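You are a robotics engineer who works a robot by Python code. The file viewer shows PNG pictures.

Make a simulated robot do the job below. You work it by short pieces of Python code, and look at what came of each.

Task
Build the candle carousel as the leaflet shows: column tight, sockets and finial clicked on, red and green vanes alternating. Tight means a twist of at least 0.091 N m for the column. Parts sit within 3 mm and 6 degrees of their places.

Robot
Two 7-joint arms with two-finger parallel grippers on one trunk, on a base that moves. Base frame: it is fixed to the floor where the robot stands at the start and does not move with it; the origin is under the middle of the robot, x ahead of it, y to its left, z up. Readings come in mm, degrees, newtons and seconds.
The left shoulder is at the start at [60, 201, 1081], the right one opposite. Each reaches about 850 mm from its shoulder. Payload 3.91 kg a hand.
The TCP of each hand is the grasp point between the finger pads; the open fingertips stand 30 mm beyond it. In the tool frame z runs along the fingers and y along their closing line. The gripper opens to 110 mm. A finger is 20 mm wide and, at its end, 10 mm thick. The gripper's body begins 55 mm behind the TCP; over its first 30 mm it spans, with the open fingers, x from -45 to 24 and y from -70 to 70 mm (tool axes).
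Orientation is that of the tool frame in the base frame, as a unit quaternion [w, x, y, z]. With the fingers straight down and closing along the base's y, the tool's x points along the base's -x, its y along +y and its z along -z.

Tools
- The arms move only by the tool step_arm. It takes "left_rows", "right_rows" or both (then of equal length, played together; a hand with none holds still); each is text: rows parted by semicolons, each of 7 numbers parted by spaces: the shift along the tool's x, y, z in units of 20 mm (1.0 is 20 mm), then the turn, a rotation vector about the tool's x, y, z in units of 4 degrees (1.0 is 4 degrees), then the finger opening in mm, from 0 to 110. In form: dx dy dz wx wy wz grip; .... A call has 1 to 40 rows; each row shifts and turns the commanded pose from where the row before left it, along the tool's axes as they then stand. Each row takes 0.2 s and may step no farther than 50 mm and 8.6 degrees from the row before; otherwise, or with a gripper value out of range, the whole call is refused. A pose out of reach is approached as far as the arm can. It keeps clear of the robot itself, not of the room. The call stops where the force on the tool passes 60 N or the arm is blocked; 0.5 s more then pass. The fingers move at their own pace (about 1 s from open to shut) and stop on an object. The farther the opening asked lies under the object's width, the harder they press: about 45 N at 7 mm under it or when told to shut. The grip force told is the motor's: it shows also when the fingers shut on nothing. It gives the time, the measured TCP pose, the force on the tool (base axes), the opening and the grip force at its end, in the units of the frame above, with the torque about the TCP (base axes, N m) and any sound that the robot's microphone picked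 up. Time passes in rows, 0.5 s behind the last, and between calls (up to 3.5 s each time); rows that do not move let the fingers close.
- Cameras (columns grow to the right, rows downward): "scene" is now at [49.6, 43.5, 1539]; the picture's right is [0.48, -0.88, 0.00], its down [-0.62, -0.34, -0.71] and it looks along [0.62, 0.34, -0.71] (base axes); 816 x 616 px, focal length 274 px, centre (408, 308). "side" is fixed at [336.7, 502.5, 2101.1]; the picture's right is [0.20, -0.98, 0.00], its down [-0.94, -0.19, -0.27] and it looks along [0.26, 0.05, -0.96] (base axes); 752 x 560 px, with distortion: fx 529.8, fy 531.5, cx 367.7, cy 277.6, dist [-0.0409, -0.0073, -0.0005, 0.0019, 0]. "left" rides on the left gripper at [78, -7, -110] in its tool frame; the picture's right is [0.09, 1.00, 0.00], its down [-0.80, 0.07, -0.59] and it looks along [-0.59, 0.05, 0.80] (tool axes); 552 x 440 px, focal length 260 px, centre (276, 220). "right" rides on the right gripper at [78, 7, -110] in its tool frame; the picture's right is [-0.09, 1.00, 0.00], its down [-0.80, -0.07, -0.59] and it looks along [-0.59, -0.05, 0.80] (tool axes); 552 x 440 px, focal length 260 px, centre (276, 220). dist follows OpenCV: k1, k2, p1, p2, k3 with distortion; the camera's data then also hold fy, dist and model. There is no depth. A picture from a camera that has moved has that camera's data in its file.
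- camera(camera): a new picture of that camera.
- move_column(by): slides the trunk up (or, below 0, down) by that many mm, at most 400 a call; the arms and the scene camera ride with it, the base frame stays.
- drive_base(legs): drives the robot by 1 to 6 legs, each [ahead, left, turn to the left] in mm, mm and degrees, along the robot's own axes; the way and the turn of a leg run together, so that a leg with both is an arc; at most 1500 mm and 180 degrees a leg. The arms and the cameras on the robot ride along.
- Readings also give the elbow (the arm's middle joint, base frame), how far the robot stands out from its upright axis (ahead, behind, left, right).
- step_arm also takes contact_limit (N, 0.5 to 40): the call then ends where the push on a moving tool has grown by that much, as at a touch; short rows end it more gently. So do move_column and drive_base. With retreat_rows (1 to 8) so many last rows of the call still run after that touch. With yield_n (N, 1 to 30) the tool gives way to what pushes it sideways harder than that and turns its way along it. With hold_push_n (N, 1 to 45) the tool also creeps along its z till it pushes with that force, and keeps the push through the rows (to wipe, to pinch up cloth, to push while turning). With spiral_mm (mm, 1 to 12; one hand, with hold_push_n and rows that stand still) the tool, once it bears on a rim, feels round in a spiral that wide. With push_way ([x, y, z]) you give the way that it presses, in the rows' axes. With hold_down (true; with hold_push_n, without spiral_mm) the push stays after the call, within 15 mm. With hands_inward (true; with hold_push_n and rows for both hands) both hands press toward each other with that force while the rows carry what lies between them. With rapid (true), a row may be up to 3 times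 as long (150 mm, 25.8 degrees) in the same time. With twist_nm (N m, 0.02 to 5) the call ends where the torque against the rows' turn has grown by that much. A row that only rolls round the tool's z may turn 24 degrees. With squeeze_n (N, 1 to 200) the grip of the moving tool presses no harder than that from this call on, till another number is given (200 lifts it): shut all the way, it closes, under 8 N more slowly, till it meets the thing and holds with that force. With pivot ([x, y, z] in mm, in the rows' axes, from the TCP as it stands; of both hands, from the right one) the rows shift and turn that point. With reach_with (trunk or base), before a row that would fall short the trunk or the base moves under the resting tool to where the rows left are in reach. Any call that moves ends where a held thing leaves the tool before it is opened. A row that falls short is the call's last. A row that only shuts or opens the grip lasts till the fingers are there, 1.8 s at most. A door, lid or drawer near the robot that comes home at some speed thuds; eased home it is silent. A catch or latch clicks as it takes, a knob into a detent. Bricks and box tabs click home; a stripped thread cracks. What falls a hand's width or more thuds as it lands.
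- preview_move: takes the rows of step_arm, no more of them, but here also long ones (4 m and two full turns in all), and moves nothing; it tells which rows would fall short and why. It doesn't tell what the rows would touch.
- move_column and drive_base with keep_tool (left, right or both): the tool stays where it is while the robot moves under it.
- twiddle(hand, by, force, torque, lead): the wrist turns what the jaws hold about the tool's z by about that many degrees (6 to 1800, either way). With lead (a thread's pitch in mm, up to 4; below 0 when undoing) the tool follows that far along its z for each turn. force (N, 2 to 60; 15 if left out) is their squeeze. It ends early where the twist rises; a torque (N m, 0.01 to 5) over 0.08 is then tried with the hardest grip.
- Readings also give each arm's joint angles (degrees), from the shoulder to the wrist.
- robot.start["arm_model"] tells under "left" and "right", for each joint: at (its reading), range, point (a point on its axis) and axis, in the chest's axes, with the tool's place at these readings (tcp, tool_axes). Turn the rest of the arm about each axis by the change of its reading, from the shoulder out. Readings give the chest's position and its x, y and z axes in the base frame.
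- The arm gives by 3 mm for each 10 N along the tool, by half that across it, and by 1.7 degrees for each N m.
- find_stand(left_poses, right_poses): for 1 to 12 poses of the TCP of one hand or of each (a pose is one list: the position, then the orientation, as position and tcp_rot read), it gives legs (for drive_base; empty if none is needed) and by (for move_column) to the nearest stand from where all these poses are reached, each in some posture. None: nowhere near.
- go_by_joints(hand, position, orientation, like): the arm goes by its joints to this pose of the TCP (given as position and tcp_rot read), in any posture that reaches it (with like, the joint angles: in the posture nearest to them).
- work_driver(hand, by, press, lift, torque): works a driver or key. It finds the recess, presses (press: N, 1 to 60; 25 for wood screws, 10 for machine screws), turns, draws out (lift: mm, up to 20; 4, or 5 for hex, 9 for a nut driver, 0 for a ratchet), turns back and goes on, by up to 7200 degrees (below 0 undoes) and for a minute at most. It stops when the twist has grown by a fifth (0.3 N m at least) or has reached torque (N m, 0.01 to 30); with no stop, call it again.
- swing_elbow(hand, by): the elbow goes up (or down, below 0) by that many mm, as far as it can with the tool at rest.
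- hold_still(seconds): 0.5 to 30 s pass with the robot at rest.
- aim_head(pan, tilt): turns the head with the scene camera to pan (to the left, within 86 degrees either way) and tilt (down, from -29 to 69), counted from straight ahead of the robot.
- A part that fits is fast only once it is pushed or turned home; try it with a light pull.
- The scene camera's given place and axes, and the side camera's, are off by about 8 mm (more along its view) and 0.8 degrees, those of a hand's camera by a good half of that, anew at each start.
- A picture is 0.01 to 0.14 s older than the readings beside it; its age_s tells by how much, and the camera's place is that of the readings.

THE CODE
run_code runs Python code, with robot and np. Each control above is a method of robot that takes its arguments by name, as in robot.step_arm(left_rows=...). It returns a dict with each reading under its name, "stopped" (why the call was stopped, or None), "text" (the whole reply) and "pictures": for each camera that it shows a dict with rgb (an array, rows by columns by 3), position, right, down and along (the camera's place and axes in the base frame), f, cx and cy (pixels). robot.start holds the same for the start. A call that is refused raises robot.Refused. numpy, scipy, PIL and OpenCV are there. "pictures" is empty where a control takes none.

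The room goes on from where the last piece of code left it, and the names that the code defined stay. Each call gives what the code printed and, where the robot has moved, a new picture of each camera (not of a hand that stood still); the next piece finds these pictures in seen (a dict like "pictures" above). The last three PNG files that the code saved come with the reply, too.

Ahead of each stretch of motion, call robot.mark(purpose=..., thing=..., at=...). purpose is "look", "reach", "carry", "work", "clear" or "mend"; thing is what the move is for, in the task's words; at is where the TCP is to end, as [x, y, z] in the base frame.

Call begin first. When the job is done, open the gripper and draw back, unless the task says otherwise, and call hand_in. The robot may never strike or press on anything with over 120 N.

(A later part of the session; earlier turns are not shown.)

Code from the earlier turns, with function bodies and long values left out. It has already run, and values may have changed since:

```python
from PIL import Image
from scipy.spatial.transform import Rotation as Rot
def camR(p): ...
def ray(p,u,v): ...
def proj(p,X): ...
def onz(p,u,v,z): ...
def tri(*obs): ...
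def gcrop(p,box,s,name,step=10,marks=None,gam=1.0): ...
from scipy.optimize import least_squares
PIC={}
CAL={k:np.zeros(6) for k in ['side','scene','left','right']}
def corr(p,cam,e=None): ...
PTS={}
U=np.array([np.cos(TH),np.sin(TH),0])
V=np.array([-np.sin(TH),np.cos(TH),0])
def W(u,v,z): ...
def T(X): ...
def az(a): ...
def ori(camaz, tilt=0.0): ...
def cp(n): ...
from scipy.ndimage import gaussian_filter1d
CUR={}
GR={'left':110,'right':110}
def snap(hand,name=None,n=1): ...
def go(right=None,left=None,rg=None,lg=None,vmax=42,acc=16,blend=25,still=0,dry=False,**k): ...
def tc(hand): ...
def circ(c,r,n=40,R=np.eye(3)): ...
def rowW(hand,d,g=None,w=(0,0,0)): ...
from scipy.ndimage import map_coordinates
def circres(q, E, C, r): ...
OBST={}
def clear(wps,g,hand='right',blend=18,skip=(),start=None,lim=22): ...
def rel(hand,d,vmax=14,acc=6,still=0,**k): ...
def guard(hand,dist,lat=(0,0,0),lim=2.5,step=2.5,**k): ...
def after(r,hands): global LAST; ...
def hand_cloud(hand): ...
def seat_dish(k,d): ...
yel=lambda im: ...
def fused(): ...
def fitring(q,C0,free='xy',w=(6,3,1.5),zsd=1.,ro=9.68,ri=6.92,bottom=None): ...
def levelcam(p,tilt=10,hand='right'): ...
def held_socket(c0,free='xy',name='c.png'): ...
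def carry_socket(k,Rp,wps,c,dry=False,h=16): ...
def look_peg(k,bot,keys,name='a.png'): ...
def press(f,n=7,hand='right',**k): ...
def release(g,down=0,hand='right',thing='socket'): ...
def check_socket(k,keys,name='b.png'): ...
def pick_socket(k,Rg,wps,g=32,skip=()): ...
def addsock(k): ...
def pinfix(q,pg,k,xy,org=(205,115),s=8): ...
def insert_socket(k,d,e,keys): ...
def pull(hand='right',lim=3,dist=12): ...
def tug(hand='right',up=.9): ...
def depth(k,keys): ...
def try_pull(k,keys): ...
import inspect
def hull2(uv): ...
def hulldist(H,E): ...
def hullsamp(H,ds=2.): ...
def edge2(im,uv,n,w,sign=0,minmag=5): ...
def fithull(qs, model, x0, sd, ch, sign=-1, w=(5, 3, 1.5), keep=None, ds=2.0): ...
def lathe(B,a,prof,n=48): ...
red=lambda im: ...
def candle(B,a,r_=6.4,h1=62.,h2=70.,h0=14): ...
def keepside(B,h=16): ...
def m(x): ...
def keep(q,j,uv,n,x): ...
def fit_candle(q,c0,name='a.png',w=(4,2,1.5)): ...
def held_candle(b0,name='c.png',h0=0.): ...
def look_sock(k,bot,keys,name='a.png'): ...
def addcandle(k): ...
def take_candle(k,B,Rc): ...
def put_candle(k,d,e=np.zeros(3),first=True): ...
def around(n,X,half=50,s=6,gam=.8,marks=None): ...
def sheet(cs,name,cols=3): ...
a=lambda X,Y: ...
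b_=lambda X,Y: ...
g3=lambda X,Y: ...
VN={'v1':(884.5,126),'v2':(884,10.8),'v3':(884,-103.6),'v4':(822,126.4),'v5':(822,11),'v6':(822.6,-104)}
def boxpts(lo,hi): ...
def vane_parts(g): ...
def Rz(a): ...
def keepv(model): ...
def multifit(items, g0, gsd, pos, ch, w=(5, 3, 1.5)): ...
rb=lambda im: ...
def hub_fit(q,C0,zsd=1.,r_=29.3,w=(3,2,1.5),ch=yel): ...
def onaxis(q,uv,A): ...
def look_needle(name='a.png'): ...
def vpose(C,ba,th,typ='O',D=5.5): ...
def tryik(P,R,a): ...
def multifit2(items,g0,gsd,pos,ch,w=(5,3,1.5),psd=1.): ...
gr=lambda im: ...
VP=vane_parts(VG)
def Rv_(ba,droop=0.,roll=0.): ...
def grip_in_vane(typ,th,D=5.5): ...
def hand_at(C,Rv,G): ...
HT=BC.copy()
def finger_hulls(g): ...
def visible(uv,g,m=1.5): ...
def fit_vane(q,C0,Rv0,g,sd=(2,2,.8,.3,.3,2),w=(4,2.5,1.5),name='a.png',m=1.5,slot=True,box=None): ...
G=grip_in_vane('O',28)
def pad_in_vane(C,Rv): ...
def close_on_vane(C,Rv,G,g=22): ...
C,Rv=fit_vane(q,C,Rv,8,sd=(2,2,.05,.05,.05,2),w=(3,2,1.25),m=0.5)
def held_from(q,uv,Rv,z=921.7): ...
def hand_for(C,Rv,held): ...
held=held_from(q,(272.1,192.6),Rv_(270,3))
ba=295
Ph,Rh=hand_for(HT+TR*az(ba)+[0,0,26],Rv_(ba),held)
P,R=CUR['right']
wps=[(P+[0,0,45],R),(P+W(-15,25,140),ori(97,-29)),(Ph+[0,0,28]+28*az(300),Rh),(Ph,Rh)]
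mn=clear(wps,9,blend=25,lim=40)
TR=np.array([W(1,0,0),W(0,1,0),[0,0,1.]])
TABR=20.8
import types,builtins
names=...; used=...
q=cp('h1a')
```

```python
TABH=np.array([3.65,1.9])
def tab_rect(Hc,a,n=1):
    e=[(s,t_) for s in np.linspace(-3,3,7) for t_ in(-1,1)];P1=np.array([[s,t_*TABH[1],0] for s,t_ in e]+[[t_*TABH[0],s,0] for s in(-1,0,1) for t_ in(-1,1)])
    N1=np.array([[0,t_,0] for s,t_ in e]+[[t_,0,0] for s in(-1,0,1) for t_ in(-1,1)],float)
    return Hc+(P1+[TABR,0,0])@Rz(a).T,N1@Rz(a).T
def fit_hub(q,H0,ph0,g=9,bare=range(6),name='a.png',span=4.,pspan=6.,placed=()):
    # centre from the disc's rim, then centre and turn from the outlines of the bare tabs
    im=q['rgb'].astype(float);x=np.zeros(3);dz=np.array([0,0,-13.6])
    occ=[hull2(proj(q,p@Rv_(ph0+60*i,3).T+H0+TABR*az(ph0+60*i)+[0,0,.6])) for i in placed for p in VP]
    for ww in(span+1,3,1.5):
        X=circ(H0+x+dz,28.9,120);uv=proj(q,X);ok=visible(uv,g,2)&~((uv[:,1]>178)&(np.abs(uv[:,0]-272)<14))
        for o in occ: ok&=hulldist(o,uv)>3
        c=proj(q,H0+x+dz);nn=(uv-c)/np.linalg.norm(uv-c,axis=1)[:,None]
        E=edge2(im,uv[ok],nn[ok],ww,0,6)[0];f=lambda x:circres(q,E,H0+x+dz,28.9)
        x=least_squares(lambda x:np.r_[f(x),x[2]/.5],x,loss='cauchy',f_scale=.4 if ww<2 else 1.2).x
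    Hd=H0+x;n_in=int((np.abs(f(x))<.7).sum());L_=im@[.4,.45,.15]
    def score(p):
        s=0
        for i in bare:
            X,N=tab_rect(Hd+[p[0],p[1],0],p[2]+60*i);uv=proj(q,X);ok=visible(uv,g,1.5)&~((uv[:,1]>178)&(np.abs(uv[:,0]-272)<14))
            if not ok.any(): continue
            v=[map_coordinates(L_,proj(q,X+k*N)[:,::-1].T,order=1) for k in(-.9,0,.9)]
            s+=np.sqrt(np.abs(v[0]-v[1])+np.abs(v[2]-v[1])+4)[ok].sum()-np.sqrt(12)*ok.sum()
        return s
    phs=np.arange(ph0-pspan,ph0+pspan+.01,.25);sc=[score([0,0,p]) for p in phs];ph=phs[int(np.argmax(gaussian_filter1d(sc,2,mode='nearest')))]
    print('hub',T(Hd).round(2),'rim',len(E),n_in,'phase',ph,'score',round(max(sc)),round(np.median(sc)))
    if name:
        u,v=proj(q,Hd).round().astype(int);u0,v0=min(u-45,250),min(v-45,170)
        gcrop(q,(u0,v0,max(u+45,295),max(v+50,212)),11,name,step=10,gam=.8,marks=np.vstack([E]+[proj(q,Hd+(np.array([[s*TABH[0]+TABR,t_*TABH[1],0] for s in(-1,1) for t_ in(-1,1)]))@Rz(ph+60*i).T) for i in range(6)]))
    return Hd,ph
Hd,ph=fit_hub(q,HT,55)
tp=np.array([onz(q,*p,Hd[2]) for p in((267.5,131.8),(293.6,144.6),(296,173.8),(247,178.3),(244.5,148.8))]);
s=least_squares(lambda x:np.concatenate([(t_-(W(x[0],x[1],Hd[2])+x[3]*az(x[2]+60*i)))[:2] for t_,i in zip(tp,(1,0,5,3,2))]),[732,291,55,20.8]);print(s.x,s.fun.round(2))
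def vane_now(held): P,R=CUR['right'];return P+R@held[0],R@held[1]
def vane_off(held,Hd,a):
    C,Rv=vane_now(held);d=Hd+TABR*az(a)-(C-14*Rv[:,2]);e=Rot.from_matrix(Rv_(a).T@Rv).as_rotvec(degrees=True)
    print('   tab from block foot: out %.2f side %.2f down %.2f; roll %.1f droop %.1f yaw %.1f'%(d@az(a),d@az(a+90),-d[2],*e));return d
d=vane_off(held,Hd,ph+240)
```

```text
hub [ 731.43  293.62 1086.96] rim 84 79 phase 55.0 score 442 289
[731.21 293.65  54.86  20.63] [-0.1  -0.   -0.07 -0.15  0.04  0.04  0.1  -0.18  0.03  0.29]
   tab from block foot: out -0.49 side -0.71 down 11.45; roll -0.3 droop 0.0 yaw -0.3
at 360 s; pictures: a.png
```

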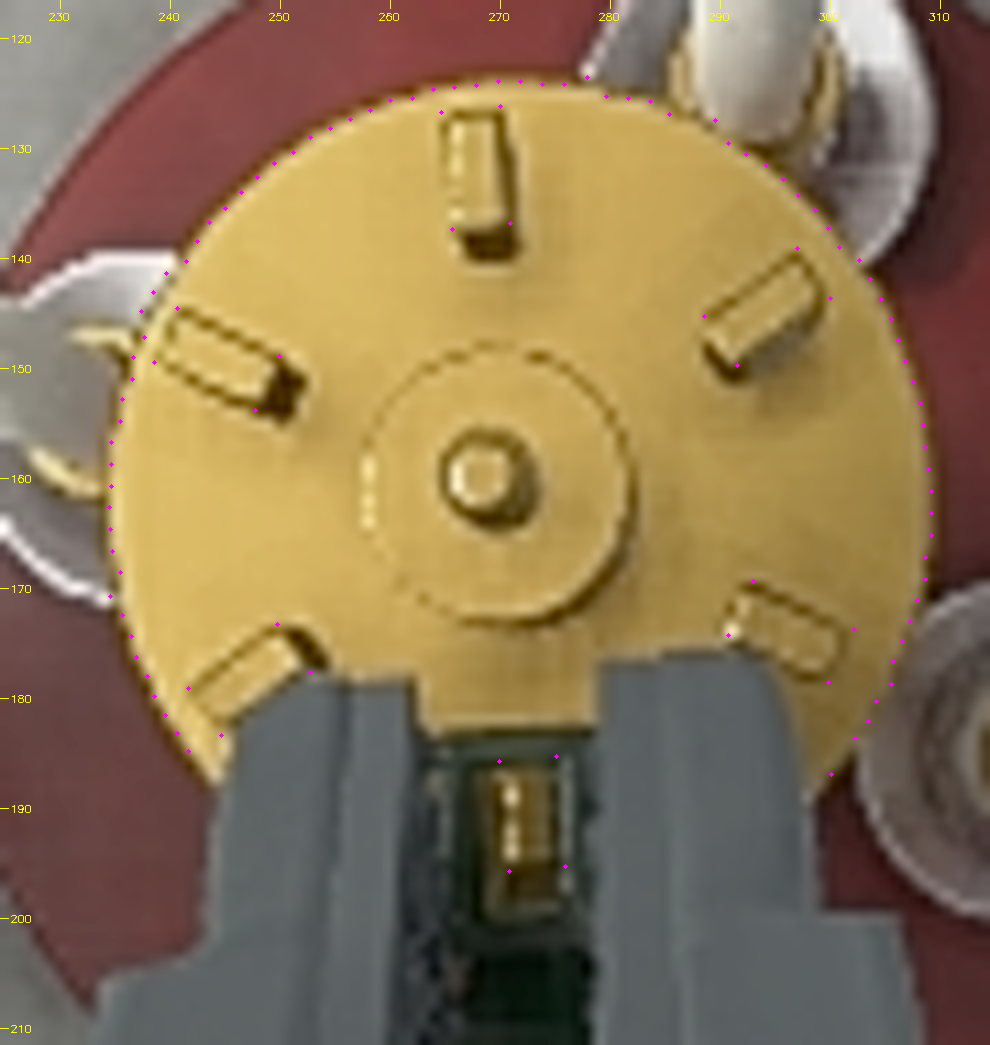

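```python
TABR=20.7
def reheld(held,uv):
    t=tc('right');o,dd=ray(t,*uv);n=held[1][:,2];Ct=o+dd*((held[0]-o)@n)/(dd@n);print('held C',Ct.round(2));return Ct,held[1]
held=reheld(held,(272.1,193.1));d=vane_off(held,Hd,ph+240)
robot.mark(purpose='carry',thing='green vane',at=(CUR['right'][0]+d-[0,0,13]).tolist())
r=rel('right',d+[0,0,3.5],vmax=8,acc=4,still=2)
q=corr(snap('right',n=4),'right');Hd,ph=fit_hub(q,Hd,ph);d=vane_off(held,Hd,ph+240)
```

```text
held C [-1.19 -0.03 29.57]
   tab from block foot: out -0.90 side -0.68 down 11.45; roll -0.3 droop 0.0 yaw -0.3
t 360.9  {'right_mean force': [0.02, 0.07, -0.17]}
  right [ 745.4  262.1 1130.8] rd [ 0.8  0.4 -1.4] F [-0.1  0.4  0.1] grip 8.9 31.3 q [-36, 45, -52, 77, 42, 82, 63] elb [ 492.  152. 1419.]
   err [-0.4 -1.2 -0.3] [-0.03 -0.07 -0.03]
hub [ 731.45  292.73 1085.88] rim 85 80 phase 54.75 score 467 295
   tab from block foot: out -0.12 side 0.35 down 4.23; roll -0.2 droop -0.0 yaw -0.1
at 361 s; pictures: scene, right, side, a.png
```

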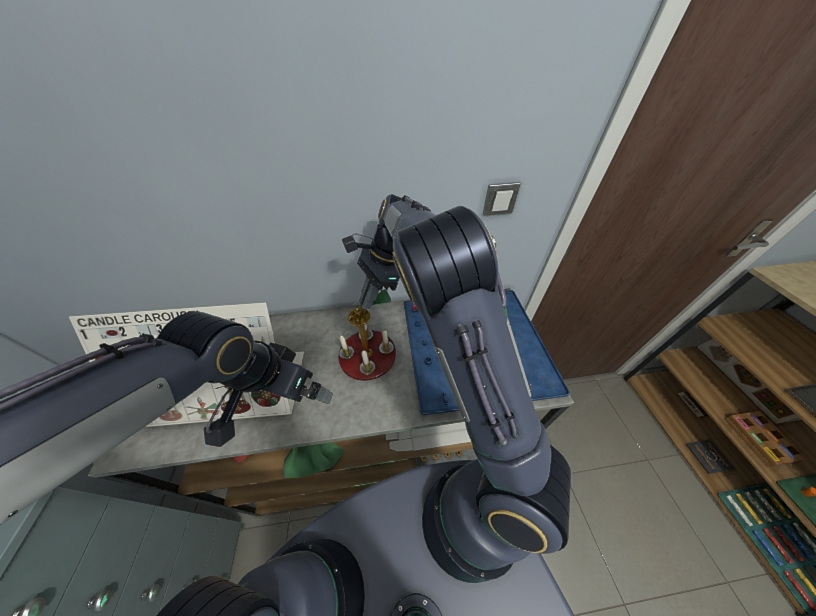

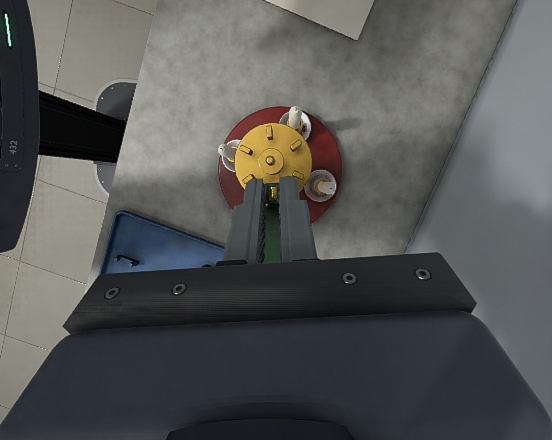

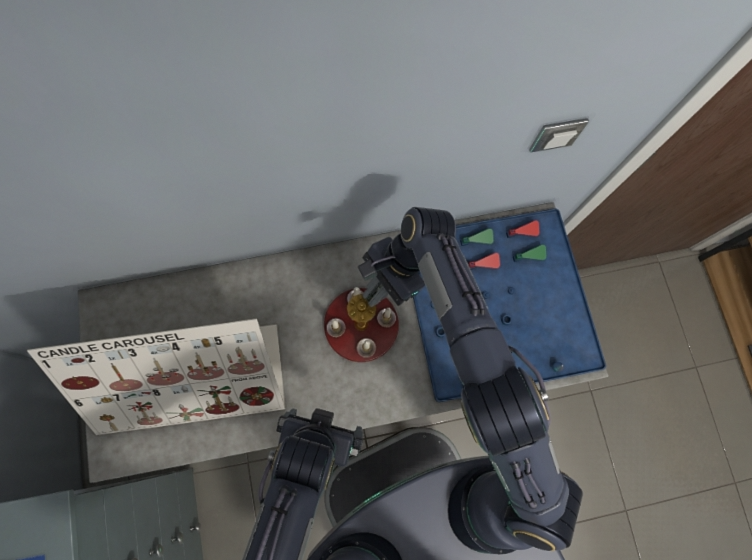

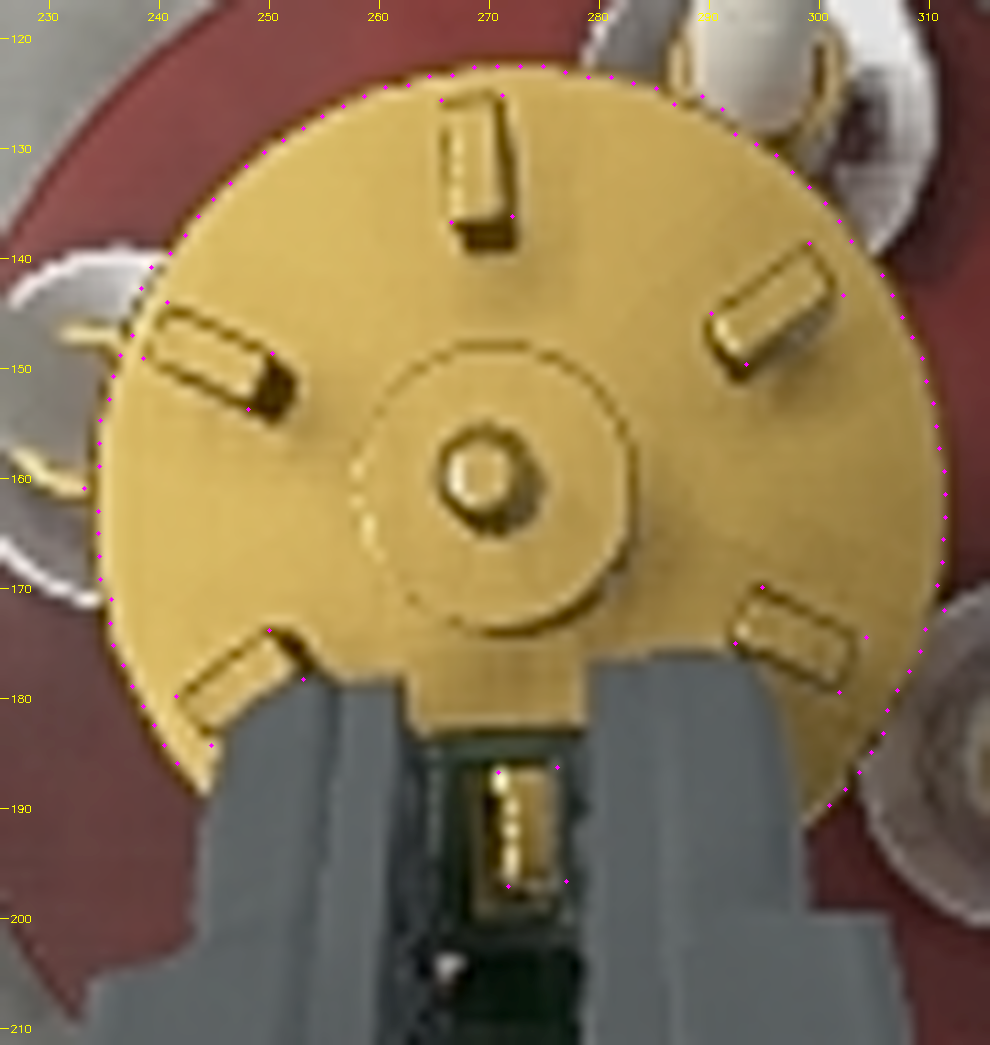

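```python
r=guard('right',-d[2]+13.4+4,lat=[d[0]*.5,d[1]*.5,0],lim=3,step=2)
PIC['h1c']=('right',snap('right',n=4));q=cp('h1c');Hd,ph=fit_hub(q,Hd,ph);d=vane_off(held,Hd,ph+240)
```

```text
t 363.9 STOP stopped in row 11 (right hand): the force on the tool changed by as much as was asked; the commanded pose now  
  right [ 745.2  262.3 1111.5] rd [ 0.6  0.  -1.8] F [-1.1 -0.2  0. ] grip 8.9 30.9 q [-36, 47, -53, 79, 43, 80, 61] elb [ 496.  160. 1414.]
   sank 19.2 of 21.632858980652735
hub [ 731.35  293.2  1086.07] rim 85 80 phase 55.5 score 401 242
   tab from block foot: out -0.25 side 0.71 down -15.17; roll -0.1 droop 0.0 yaw -0.8
at 364 s; pictures: scene, right, side, a.png
```

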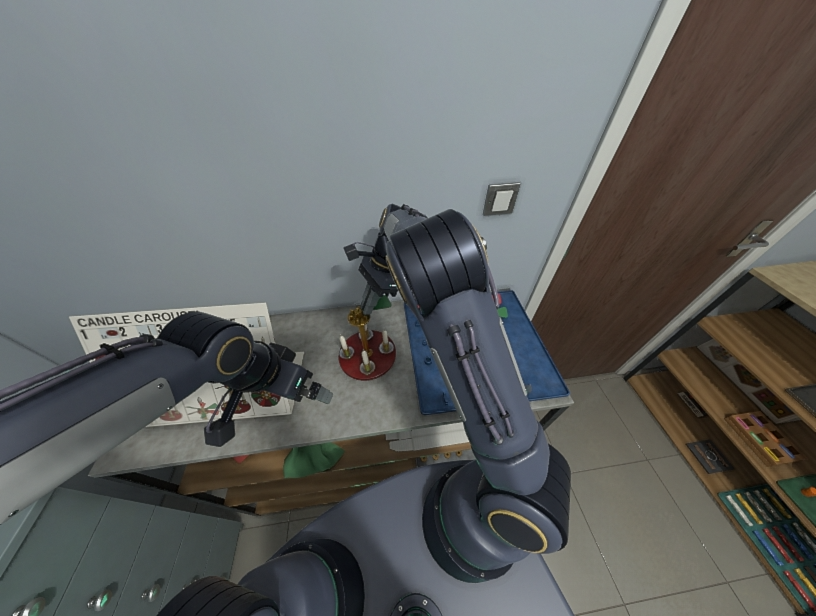

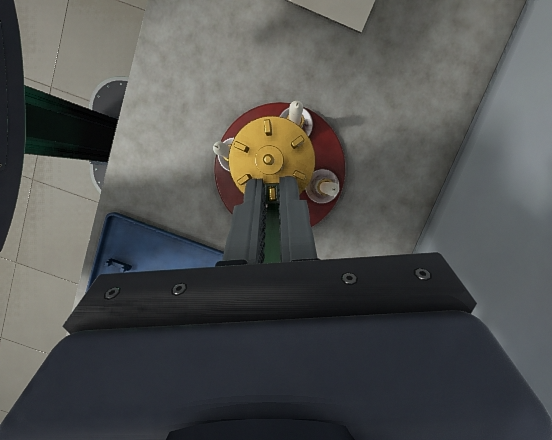

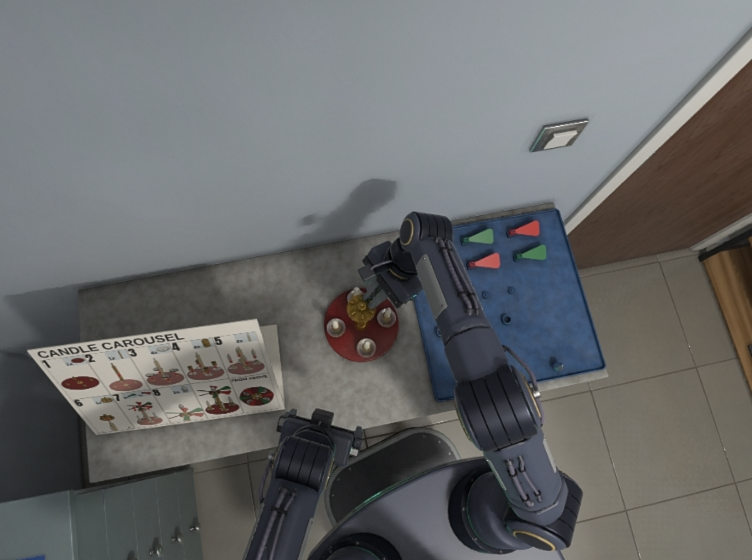

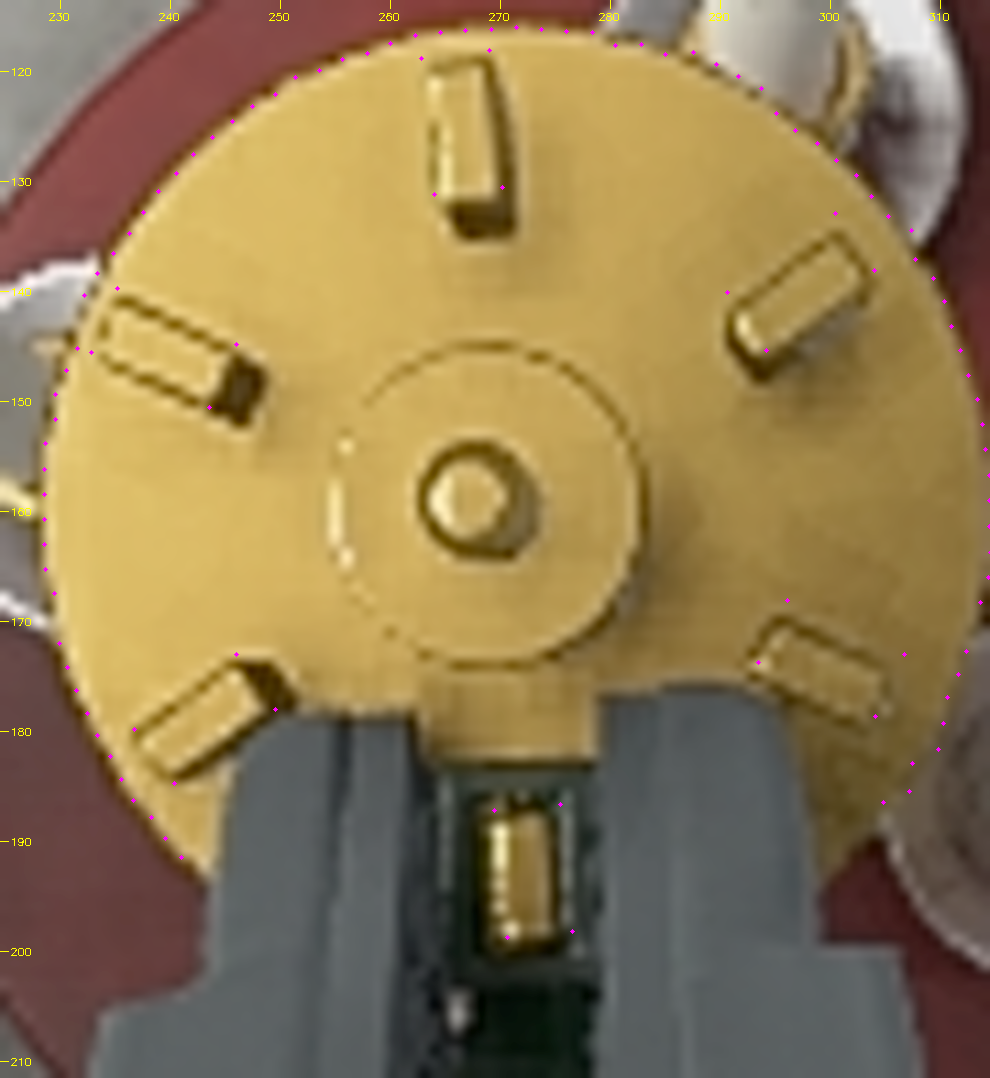

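```python
r=release(14,thing='green vane')
PIC['h1d']=('right',snap('right',n=4));q=cp('h1d');Hd,ph=fit_hub(q,Hd,ph,g=14)
ps=robot.camera(camera='scene')['pictures']['scene'];pd=robot.camera(camera='side')['pictures']['side']
Image.fromarray(np.hstack([gcrop(ps,(470,170,540,230),10,None),gcrop(pd,(520,105,600,165),10,None)])).save('b.png')
print(CAL.keys(),[ (n,PIC[n][0]) for n in PIC if PIC[n][0] in('scene','side')])
sw=W(950,-128,1235)
for n in PIC:
    qq=cp(n);cc=(sw-qq['position'])@camR(qq).T
    if cc[2]>0:
        uv=proj(qq,sw)
        if 5<uv[0]<qq['rgb'].shape[1]-5 and 5<uv[1]<(260 if PIC[n][0] in('right','left') else 600): print(n,uv.round(),T(qq['position']).round())
print([k for k in PTS][:80])
```

```text
t 364.6  {'right_mean force': [-0.18, -0.39, 0.09]}
  right [ 745.3  262.4 1111. ] rd [ 0.6  0.2 -1.8] F [ 0.3 -0.1  0.5] grip 13.7 0.0 q [-36, 47, -53, 79, 43, 80, 61] elb [ 498.  161. 1413.]
hub [ 731.48  293.44 1086.05] rim 81 79 phase 54.75 score 359 230
dict_keys(['side', 'scene', 'left', 'right']) [('sd0', 'side'), ('sc0', 'scene'), ('sc1', 'scene'), ('sd2', 'side'), ('sc2', 'scene'), ('sd3', 'side')]
sd0 [561. 136.] [ 504.  335. 2104.]
sc0 [489. 176.] [  63.   23. 1541.]
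sc1 [509. 177.] [ 268.  218. 1536.]
sd2 [561. 136.] [ 504.  335. 2104.]
sc2 [509. 177.] [ 270.  217. 1535.]
sd3 [561. 136.] [ 504.  335. 2104.]
['d1', 'd2', 'd3', 'd4', 'ctip', 'csh', 'cend', 'sA', 'sB', 'sC', 'sD', 'v1', 'v2', 'v3', 'v4', 'v5', 'v6', 'hubtop', 'clip2', 'clip1', 'tFL', 'tFR', 'tBL', 'tBR', 'fin', 'c1', 'c2', 'c3', 'c4', 'pN', 'pR', 'pL', 'stud', 'bN', 'bR', 'bL', 'bF', 'boss', 'pF', 'bR2', 'pR2', 'bF2', 'pF2', 'stud2', 'boss2', 'bL2', 'bN2', 'cb']
at 365 s; pictures: scene, right, side, a.png, b.png
```

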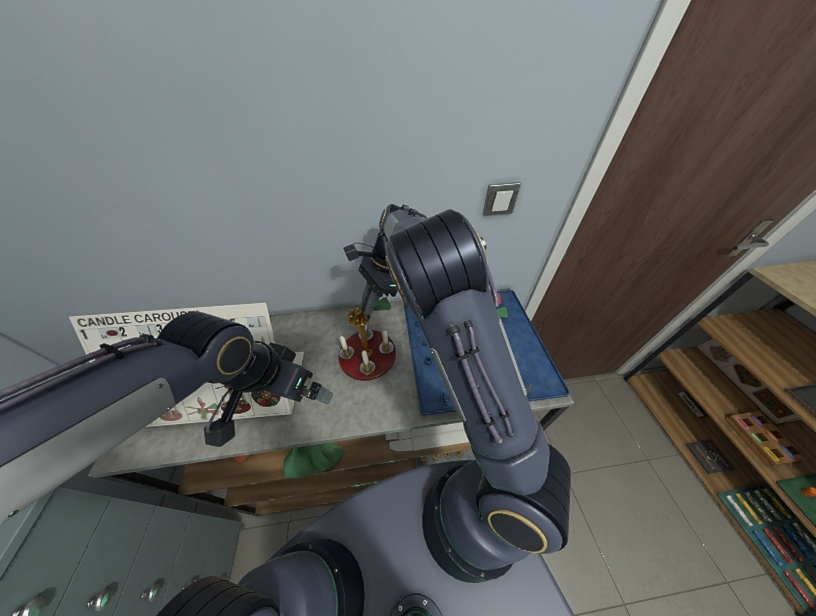

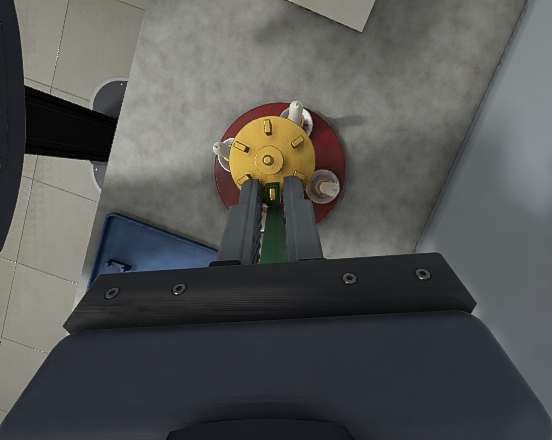

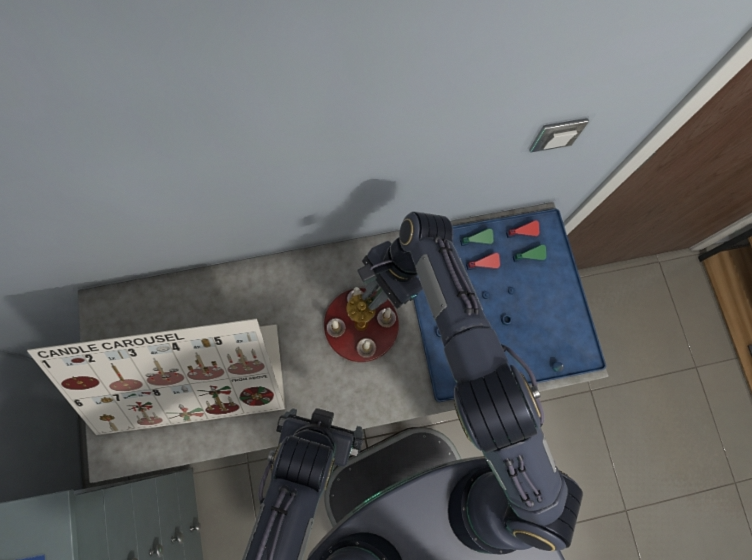

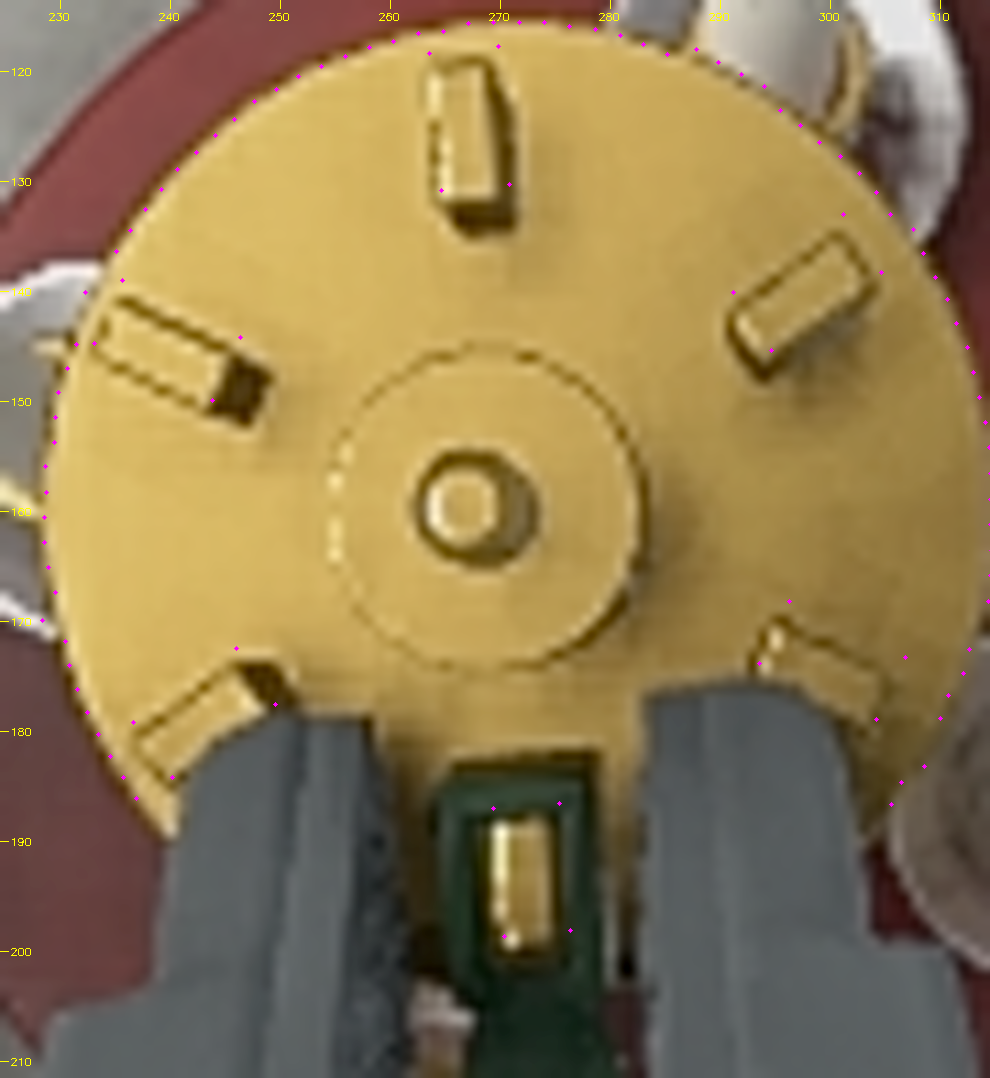

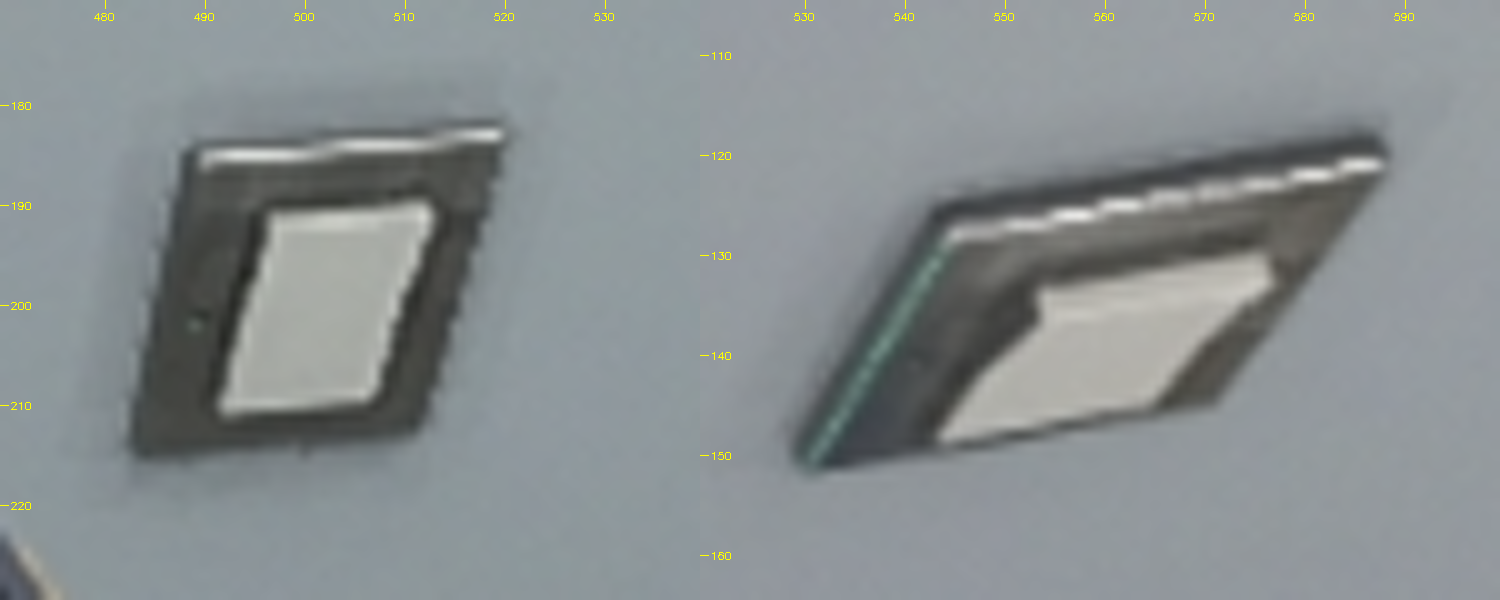

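```python
qs=corr(ps,'scene');qd=corr(pd,'side')
for a_,b2 in(((488,183.8),(543,124.8)),((519.3,181.4),(587,117.3))):
    X,e=tri((qs,*a_),(qd,*b2));print(T(X),e)
mk=proj(qd,[W(943.5,v,897) for v in range(-200,400,50)]+[W(*VN[k],921.7) for k in VN])
gcrop(qd,(340,190,590,290),6,'a.png',marks=mk)
mk=proj(qs,[W(943.5,v,897) for v in range(-200,500,50)]+[W(*VN[k],921.7) for k in VN]+[HT])
gcrop(qs,(270,270,560,350),5,'b.png',marks=mk)
```

```text
[ 949.95  -75.33 1286.69] [0.1, 0.1]
[ 951.5  -159.58 1285.85] [0.9, 0.9]
at 365 s; pictures: a.png, b.png
```

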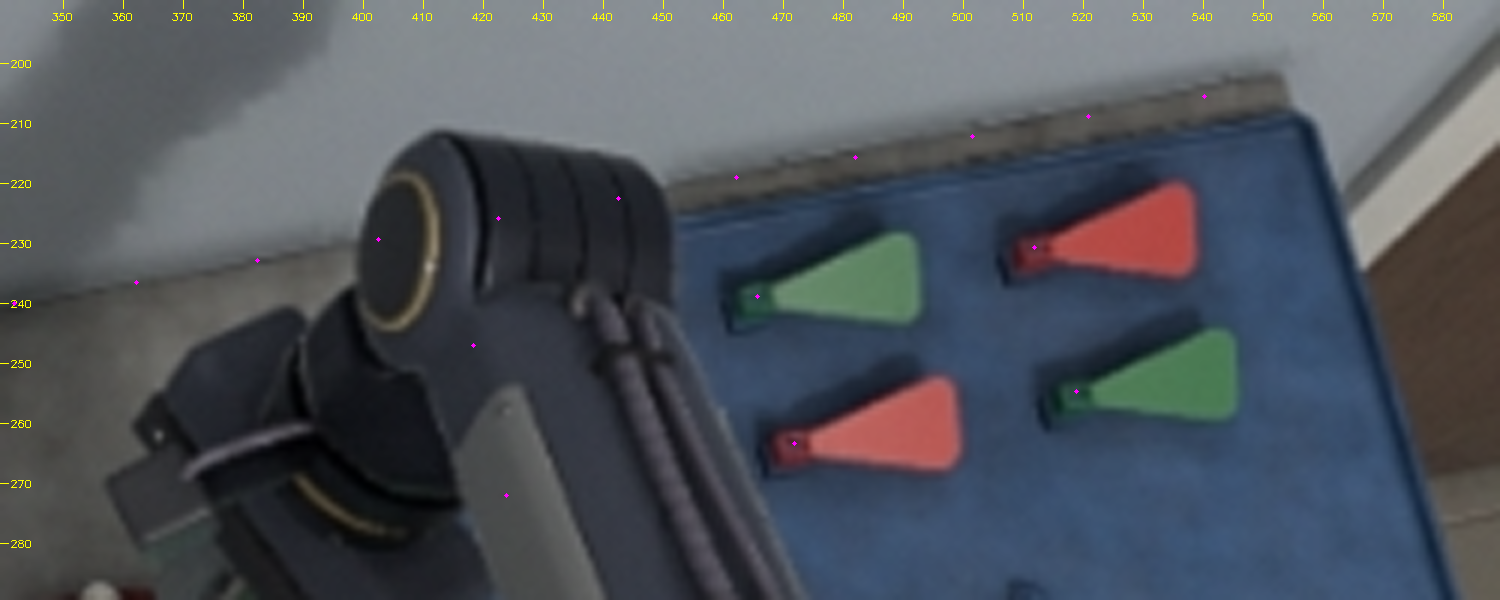

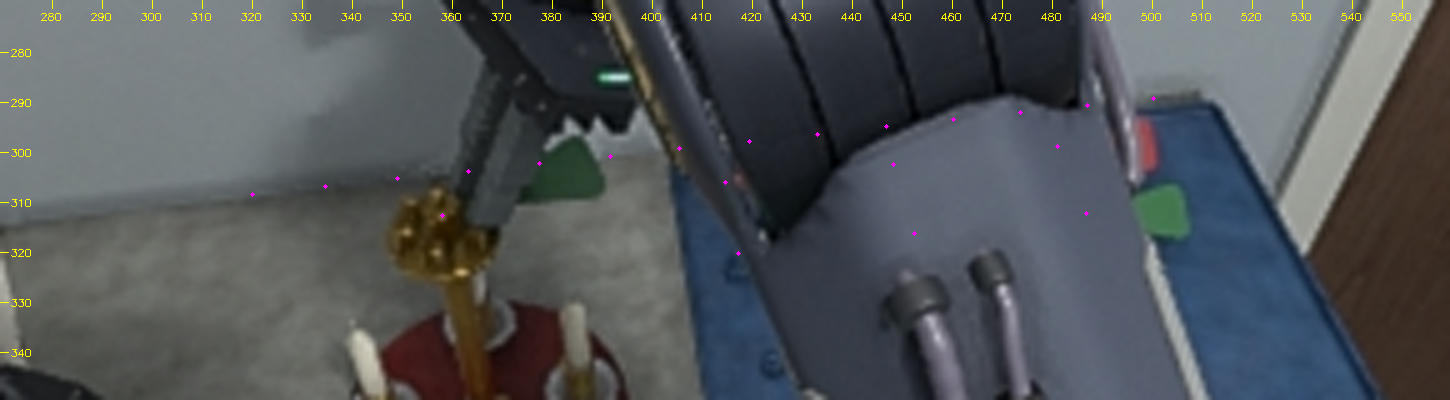

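```python
def vane_cloud(C,Rv): return np.c_[np.array([[0,0,-4.6],[0,0,-9.4],[2,0,-4.6],[-2,0,-4.6]]+[[s,y*(2+.25*s)*.87,-3.3+y*(2+.25*s)*.48] for s in(14,22,30,38,46,54,61,66) for y in(-.85,-.4,0,.4,.85)])@Rv.T+C,[4.6]*4+[2.]*40]
PL={4:'green'};HPH=ph;HT=W(731.9,292.3,1086.5)
def set_rotor(ph):
    for i in range(6): OBST.pop('t%d'%i,None)
    for i in PL: OBST['t%d'%i]=vane_cloud(HT+TABR*az(ph+60*i)+[0,0,.5],Rv_(ph+60*i,3))
set_rotor(HPH)
OBST['wall']=np.array([[*W(951+1,v,z),1.] for v in range(-300,420,8) for z in range(900,1330,8)])
def lean(Rv,deg): return Rot.from_rotvec(np.radians(deg)*-V).as_matrix()@Rv
C1=W(884.6,126.3,921.7);Rv1=lean(Rv_(270,3),3);print(T(Rv1[:,2]))
G=grip_in_vane('O',28,5.2);Pg,Rg=hand_at(C1,Rv1,G);pre=Pg+[0,0,24]-5*U
P,R=CUR['right']
wps=[(P+[0,0,36],R),(P+W(45,-75,25),ori(105,-28)),(pre+[0,0,75]+W(-22,12,0),Rg),(pre,Rg)]
mn=clear(wps,22,blend=22,lim=40,skip=('hub','t4','column'));clear(wps,14,blend=22,lim=40);clear([(Pg,Rg)],22,start=(pre,Rg),lim=30);go(right=wps,dry=True,blend=22)
```

```text
[-0.05 -0.05  1.  ]
clear {'wall': (6.9, 'body', 1.0), 'v1': (20.9, 'finger+1', 1.0)}
clear {'column': (7.2, 'finger+1', 0.0), 'wall': (6.9, 'body', 1.0), 'hub': (-3.9, 'finger+1', 0.0), 'v1': (20.5, 'finger+1', 1.0), 't4': (1.9, 'finger+1', 0.0)}
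clear {'wall': (2.0, 'body', 0.98), 'v1': (6.6, 'finger-1', 0.98)}
10 rows; every row is in reach
at 365 s; pictures: scene, side
```

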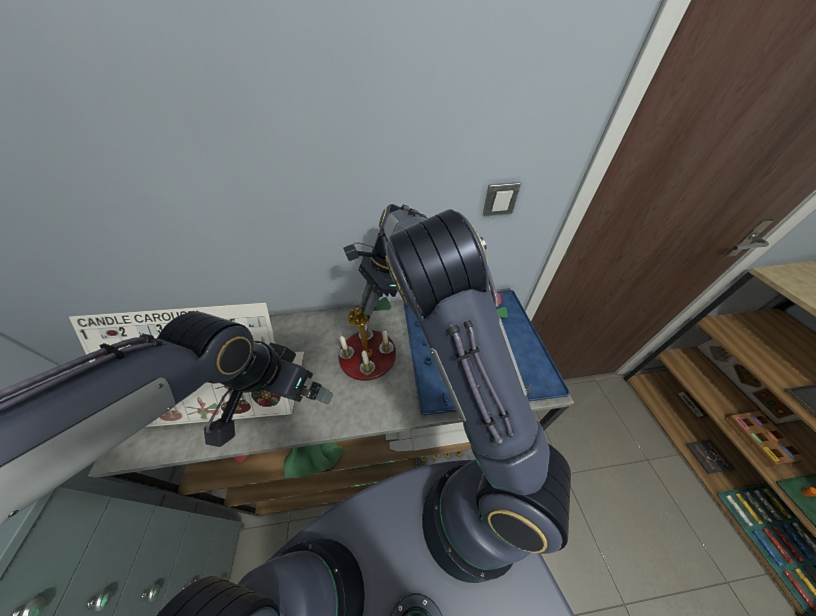

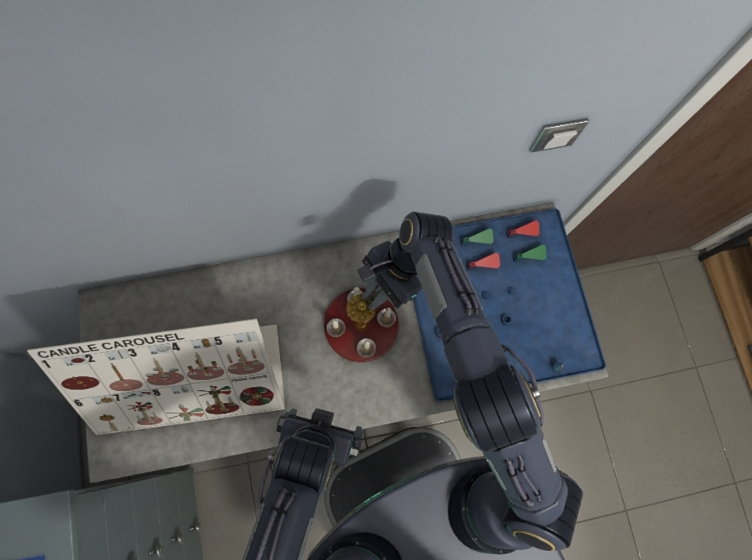

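```python
mn=clear(wps[1:],22,blend=22,lim=40,start=wps[0],skip=('wall',))
if mn>10:
    robot.mark(purpose='reach',thing='red vane',at=pre.tolist())
    r=go(right=wps,rg=lambda i,n:14 if i<3 else 22,blend=22,still=2,vmax=36,acc=10)
    PIC['v1a']=('right',snap('right',n=4));q=cp('v1a')
    C,Rv=fit_vane(q,C1,Rv_(270,3),22,sd=(2,2,.05,.05,.05,2),w=(4,2,1.25));print(T(C))
```

```text
clear {'column': (34.4, 'finger+1', 0.0), 'hub': (23.8, 'finger+1', 0.0), 'v1': (20.9, 'finger+1', 1.0), 't4': (17.9, 'finger+1', 0.2)}
t 367.4  {'right_mean force': [0.45, -0.01, -0.38]}
  right [880.3 110.5 974.3] rd [ 1.1 -0.7 -1.9] F [ 0.4  0.4 -0.9] grip 21.5 0.1 q [-4, 62, -49, 63, 59, 72, 56] elb [ 612.   95. 1303.]
   err [ 2.1 -1.3  2.5] [0.06 0.06 0.39]
vane d [-1.11 -1.54  0.    0.   -0.   -0.36] 101 93 0.24
[883.06 127.41 921.76]
at 367 s; pictures: scene, right, side, a.png
```

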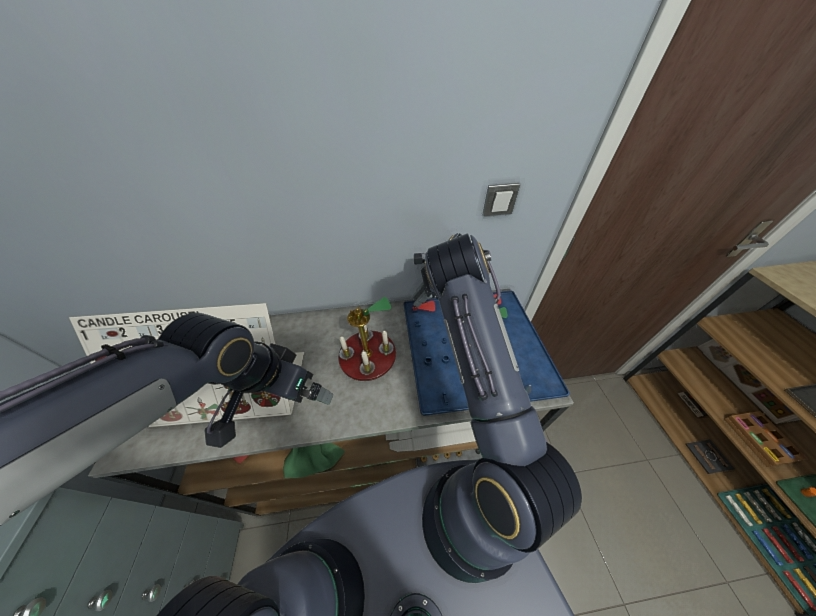

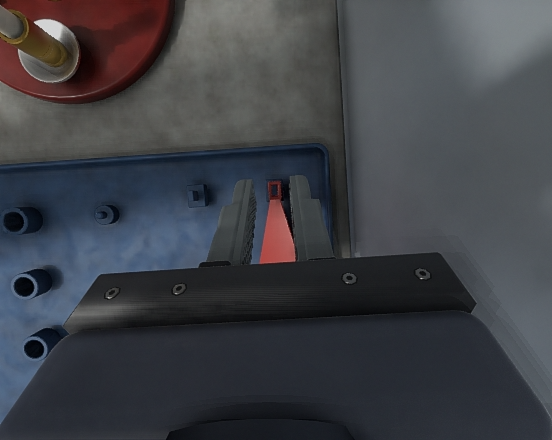

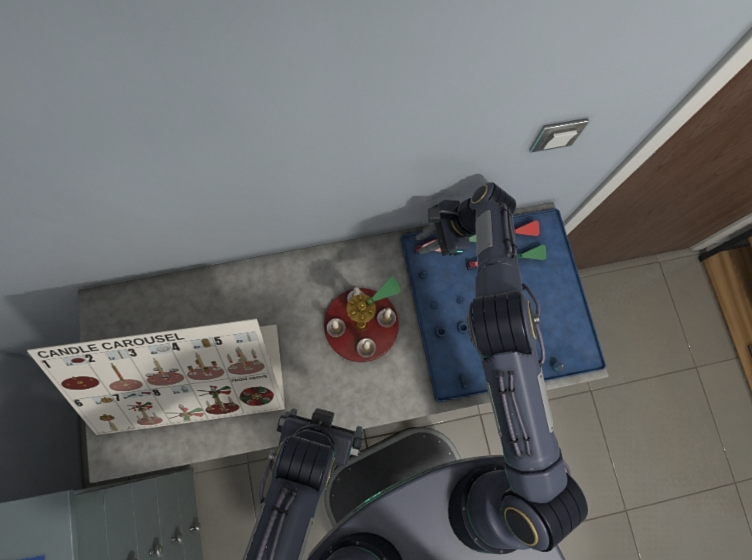

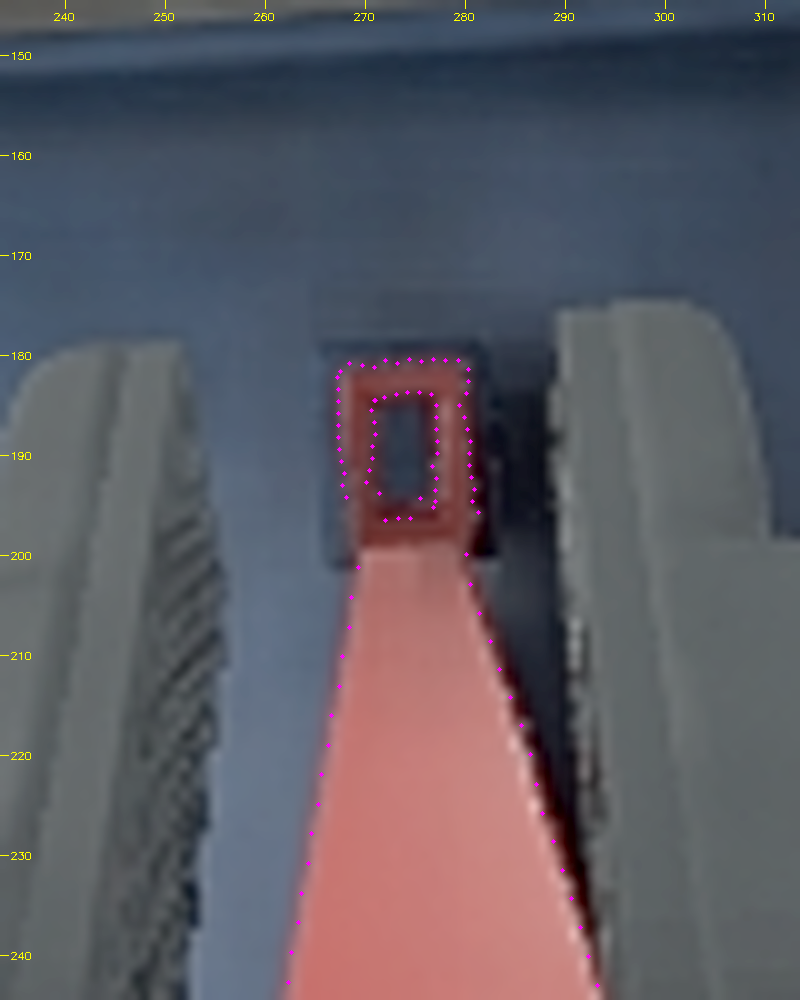

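```python
Rvl=lean(Rv,3);Pg,Rg=hand_at(C,Rvl,G)
robot.mark(purpose='reach',thing='red vane',at=Pg.tolist())
r=go(right=[(Pg,Rg)],vmax=6,acc=4,contact_limit=4)
PIC['v1b']=('right',snap('right',n=4));q=cp('v1b')
C,Rv=fit_vane(q,C,Rv,22,sd=(2,2,.05,.05,.05,2),w=(3,2,1.25),name='b.png');Rvl=lean(Rv,3);x_=pad_in_vane(C,Rvl)
if not r['stopped'] and np.linalg.norm(x_-[6.4,0,-5.2])<3:
    r=close_on_vane(C,Rvl,G)
    PIC['v1c']=('right',snap('right',n=4));q=cp('v1c');gcrop(q,(247,165,297,225),16,'a.png',step=5,gam=.6)
```

```text
t 369.0  
  right [881.1 113.  947.1] rd [ 0.9  0.4 -1.3] F [ 0.4  0.4 -0.3] grip 21.5 0.1 q [-3, 64, -48, 64, 60, 68, 55] elb [ 618.   97. 1290.]
   err [-0.5  0.1 -0.9] [-0.04 -0.33 -0.22]
vane d [ 0.88 -0.22  0.    0.   -0.    0.12] 108 101 0.19
pad corner in vane [ 5.55 -0.15 -6.06] yaw 0.32 roll 0.34
t 370.3  
  right [881.5 111.9 947.4] rd [ 0.2  0.9 -1. ] F [ 0.1  1.7 -0.3] grip 8.9 29.5 q [-2, 64, -48, 64, 60, 69, 55] elb [ 621.   92. 1291.]
at 370 s; pictures: scene, right, side, b.png, a.png
```

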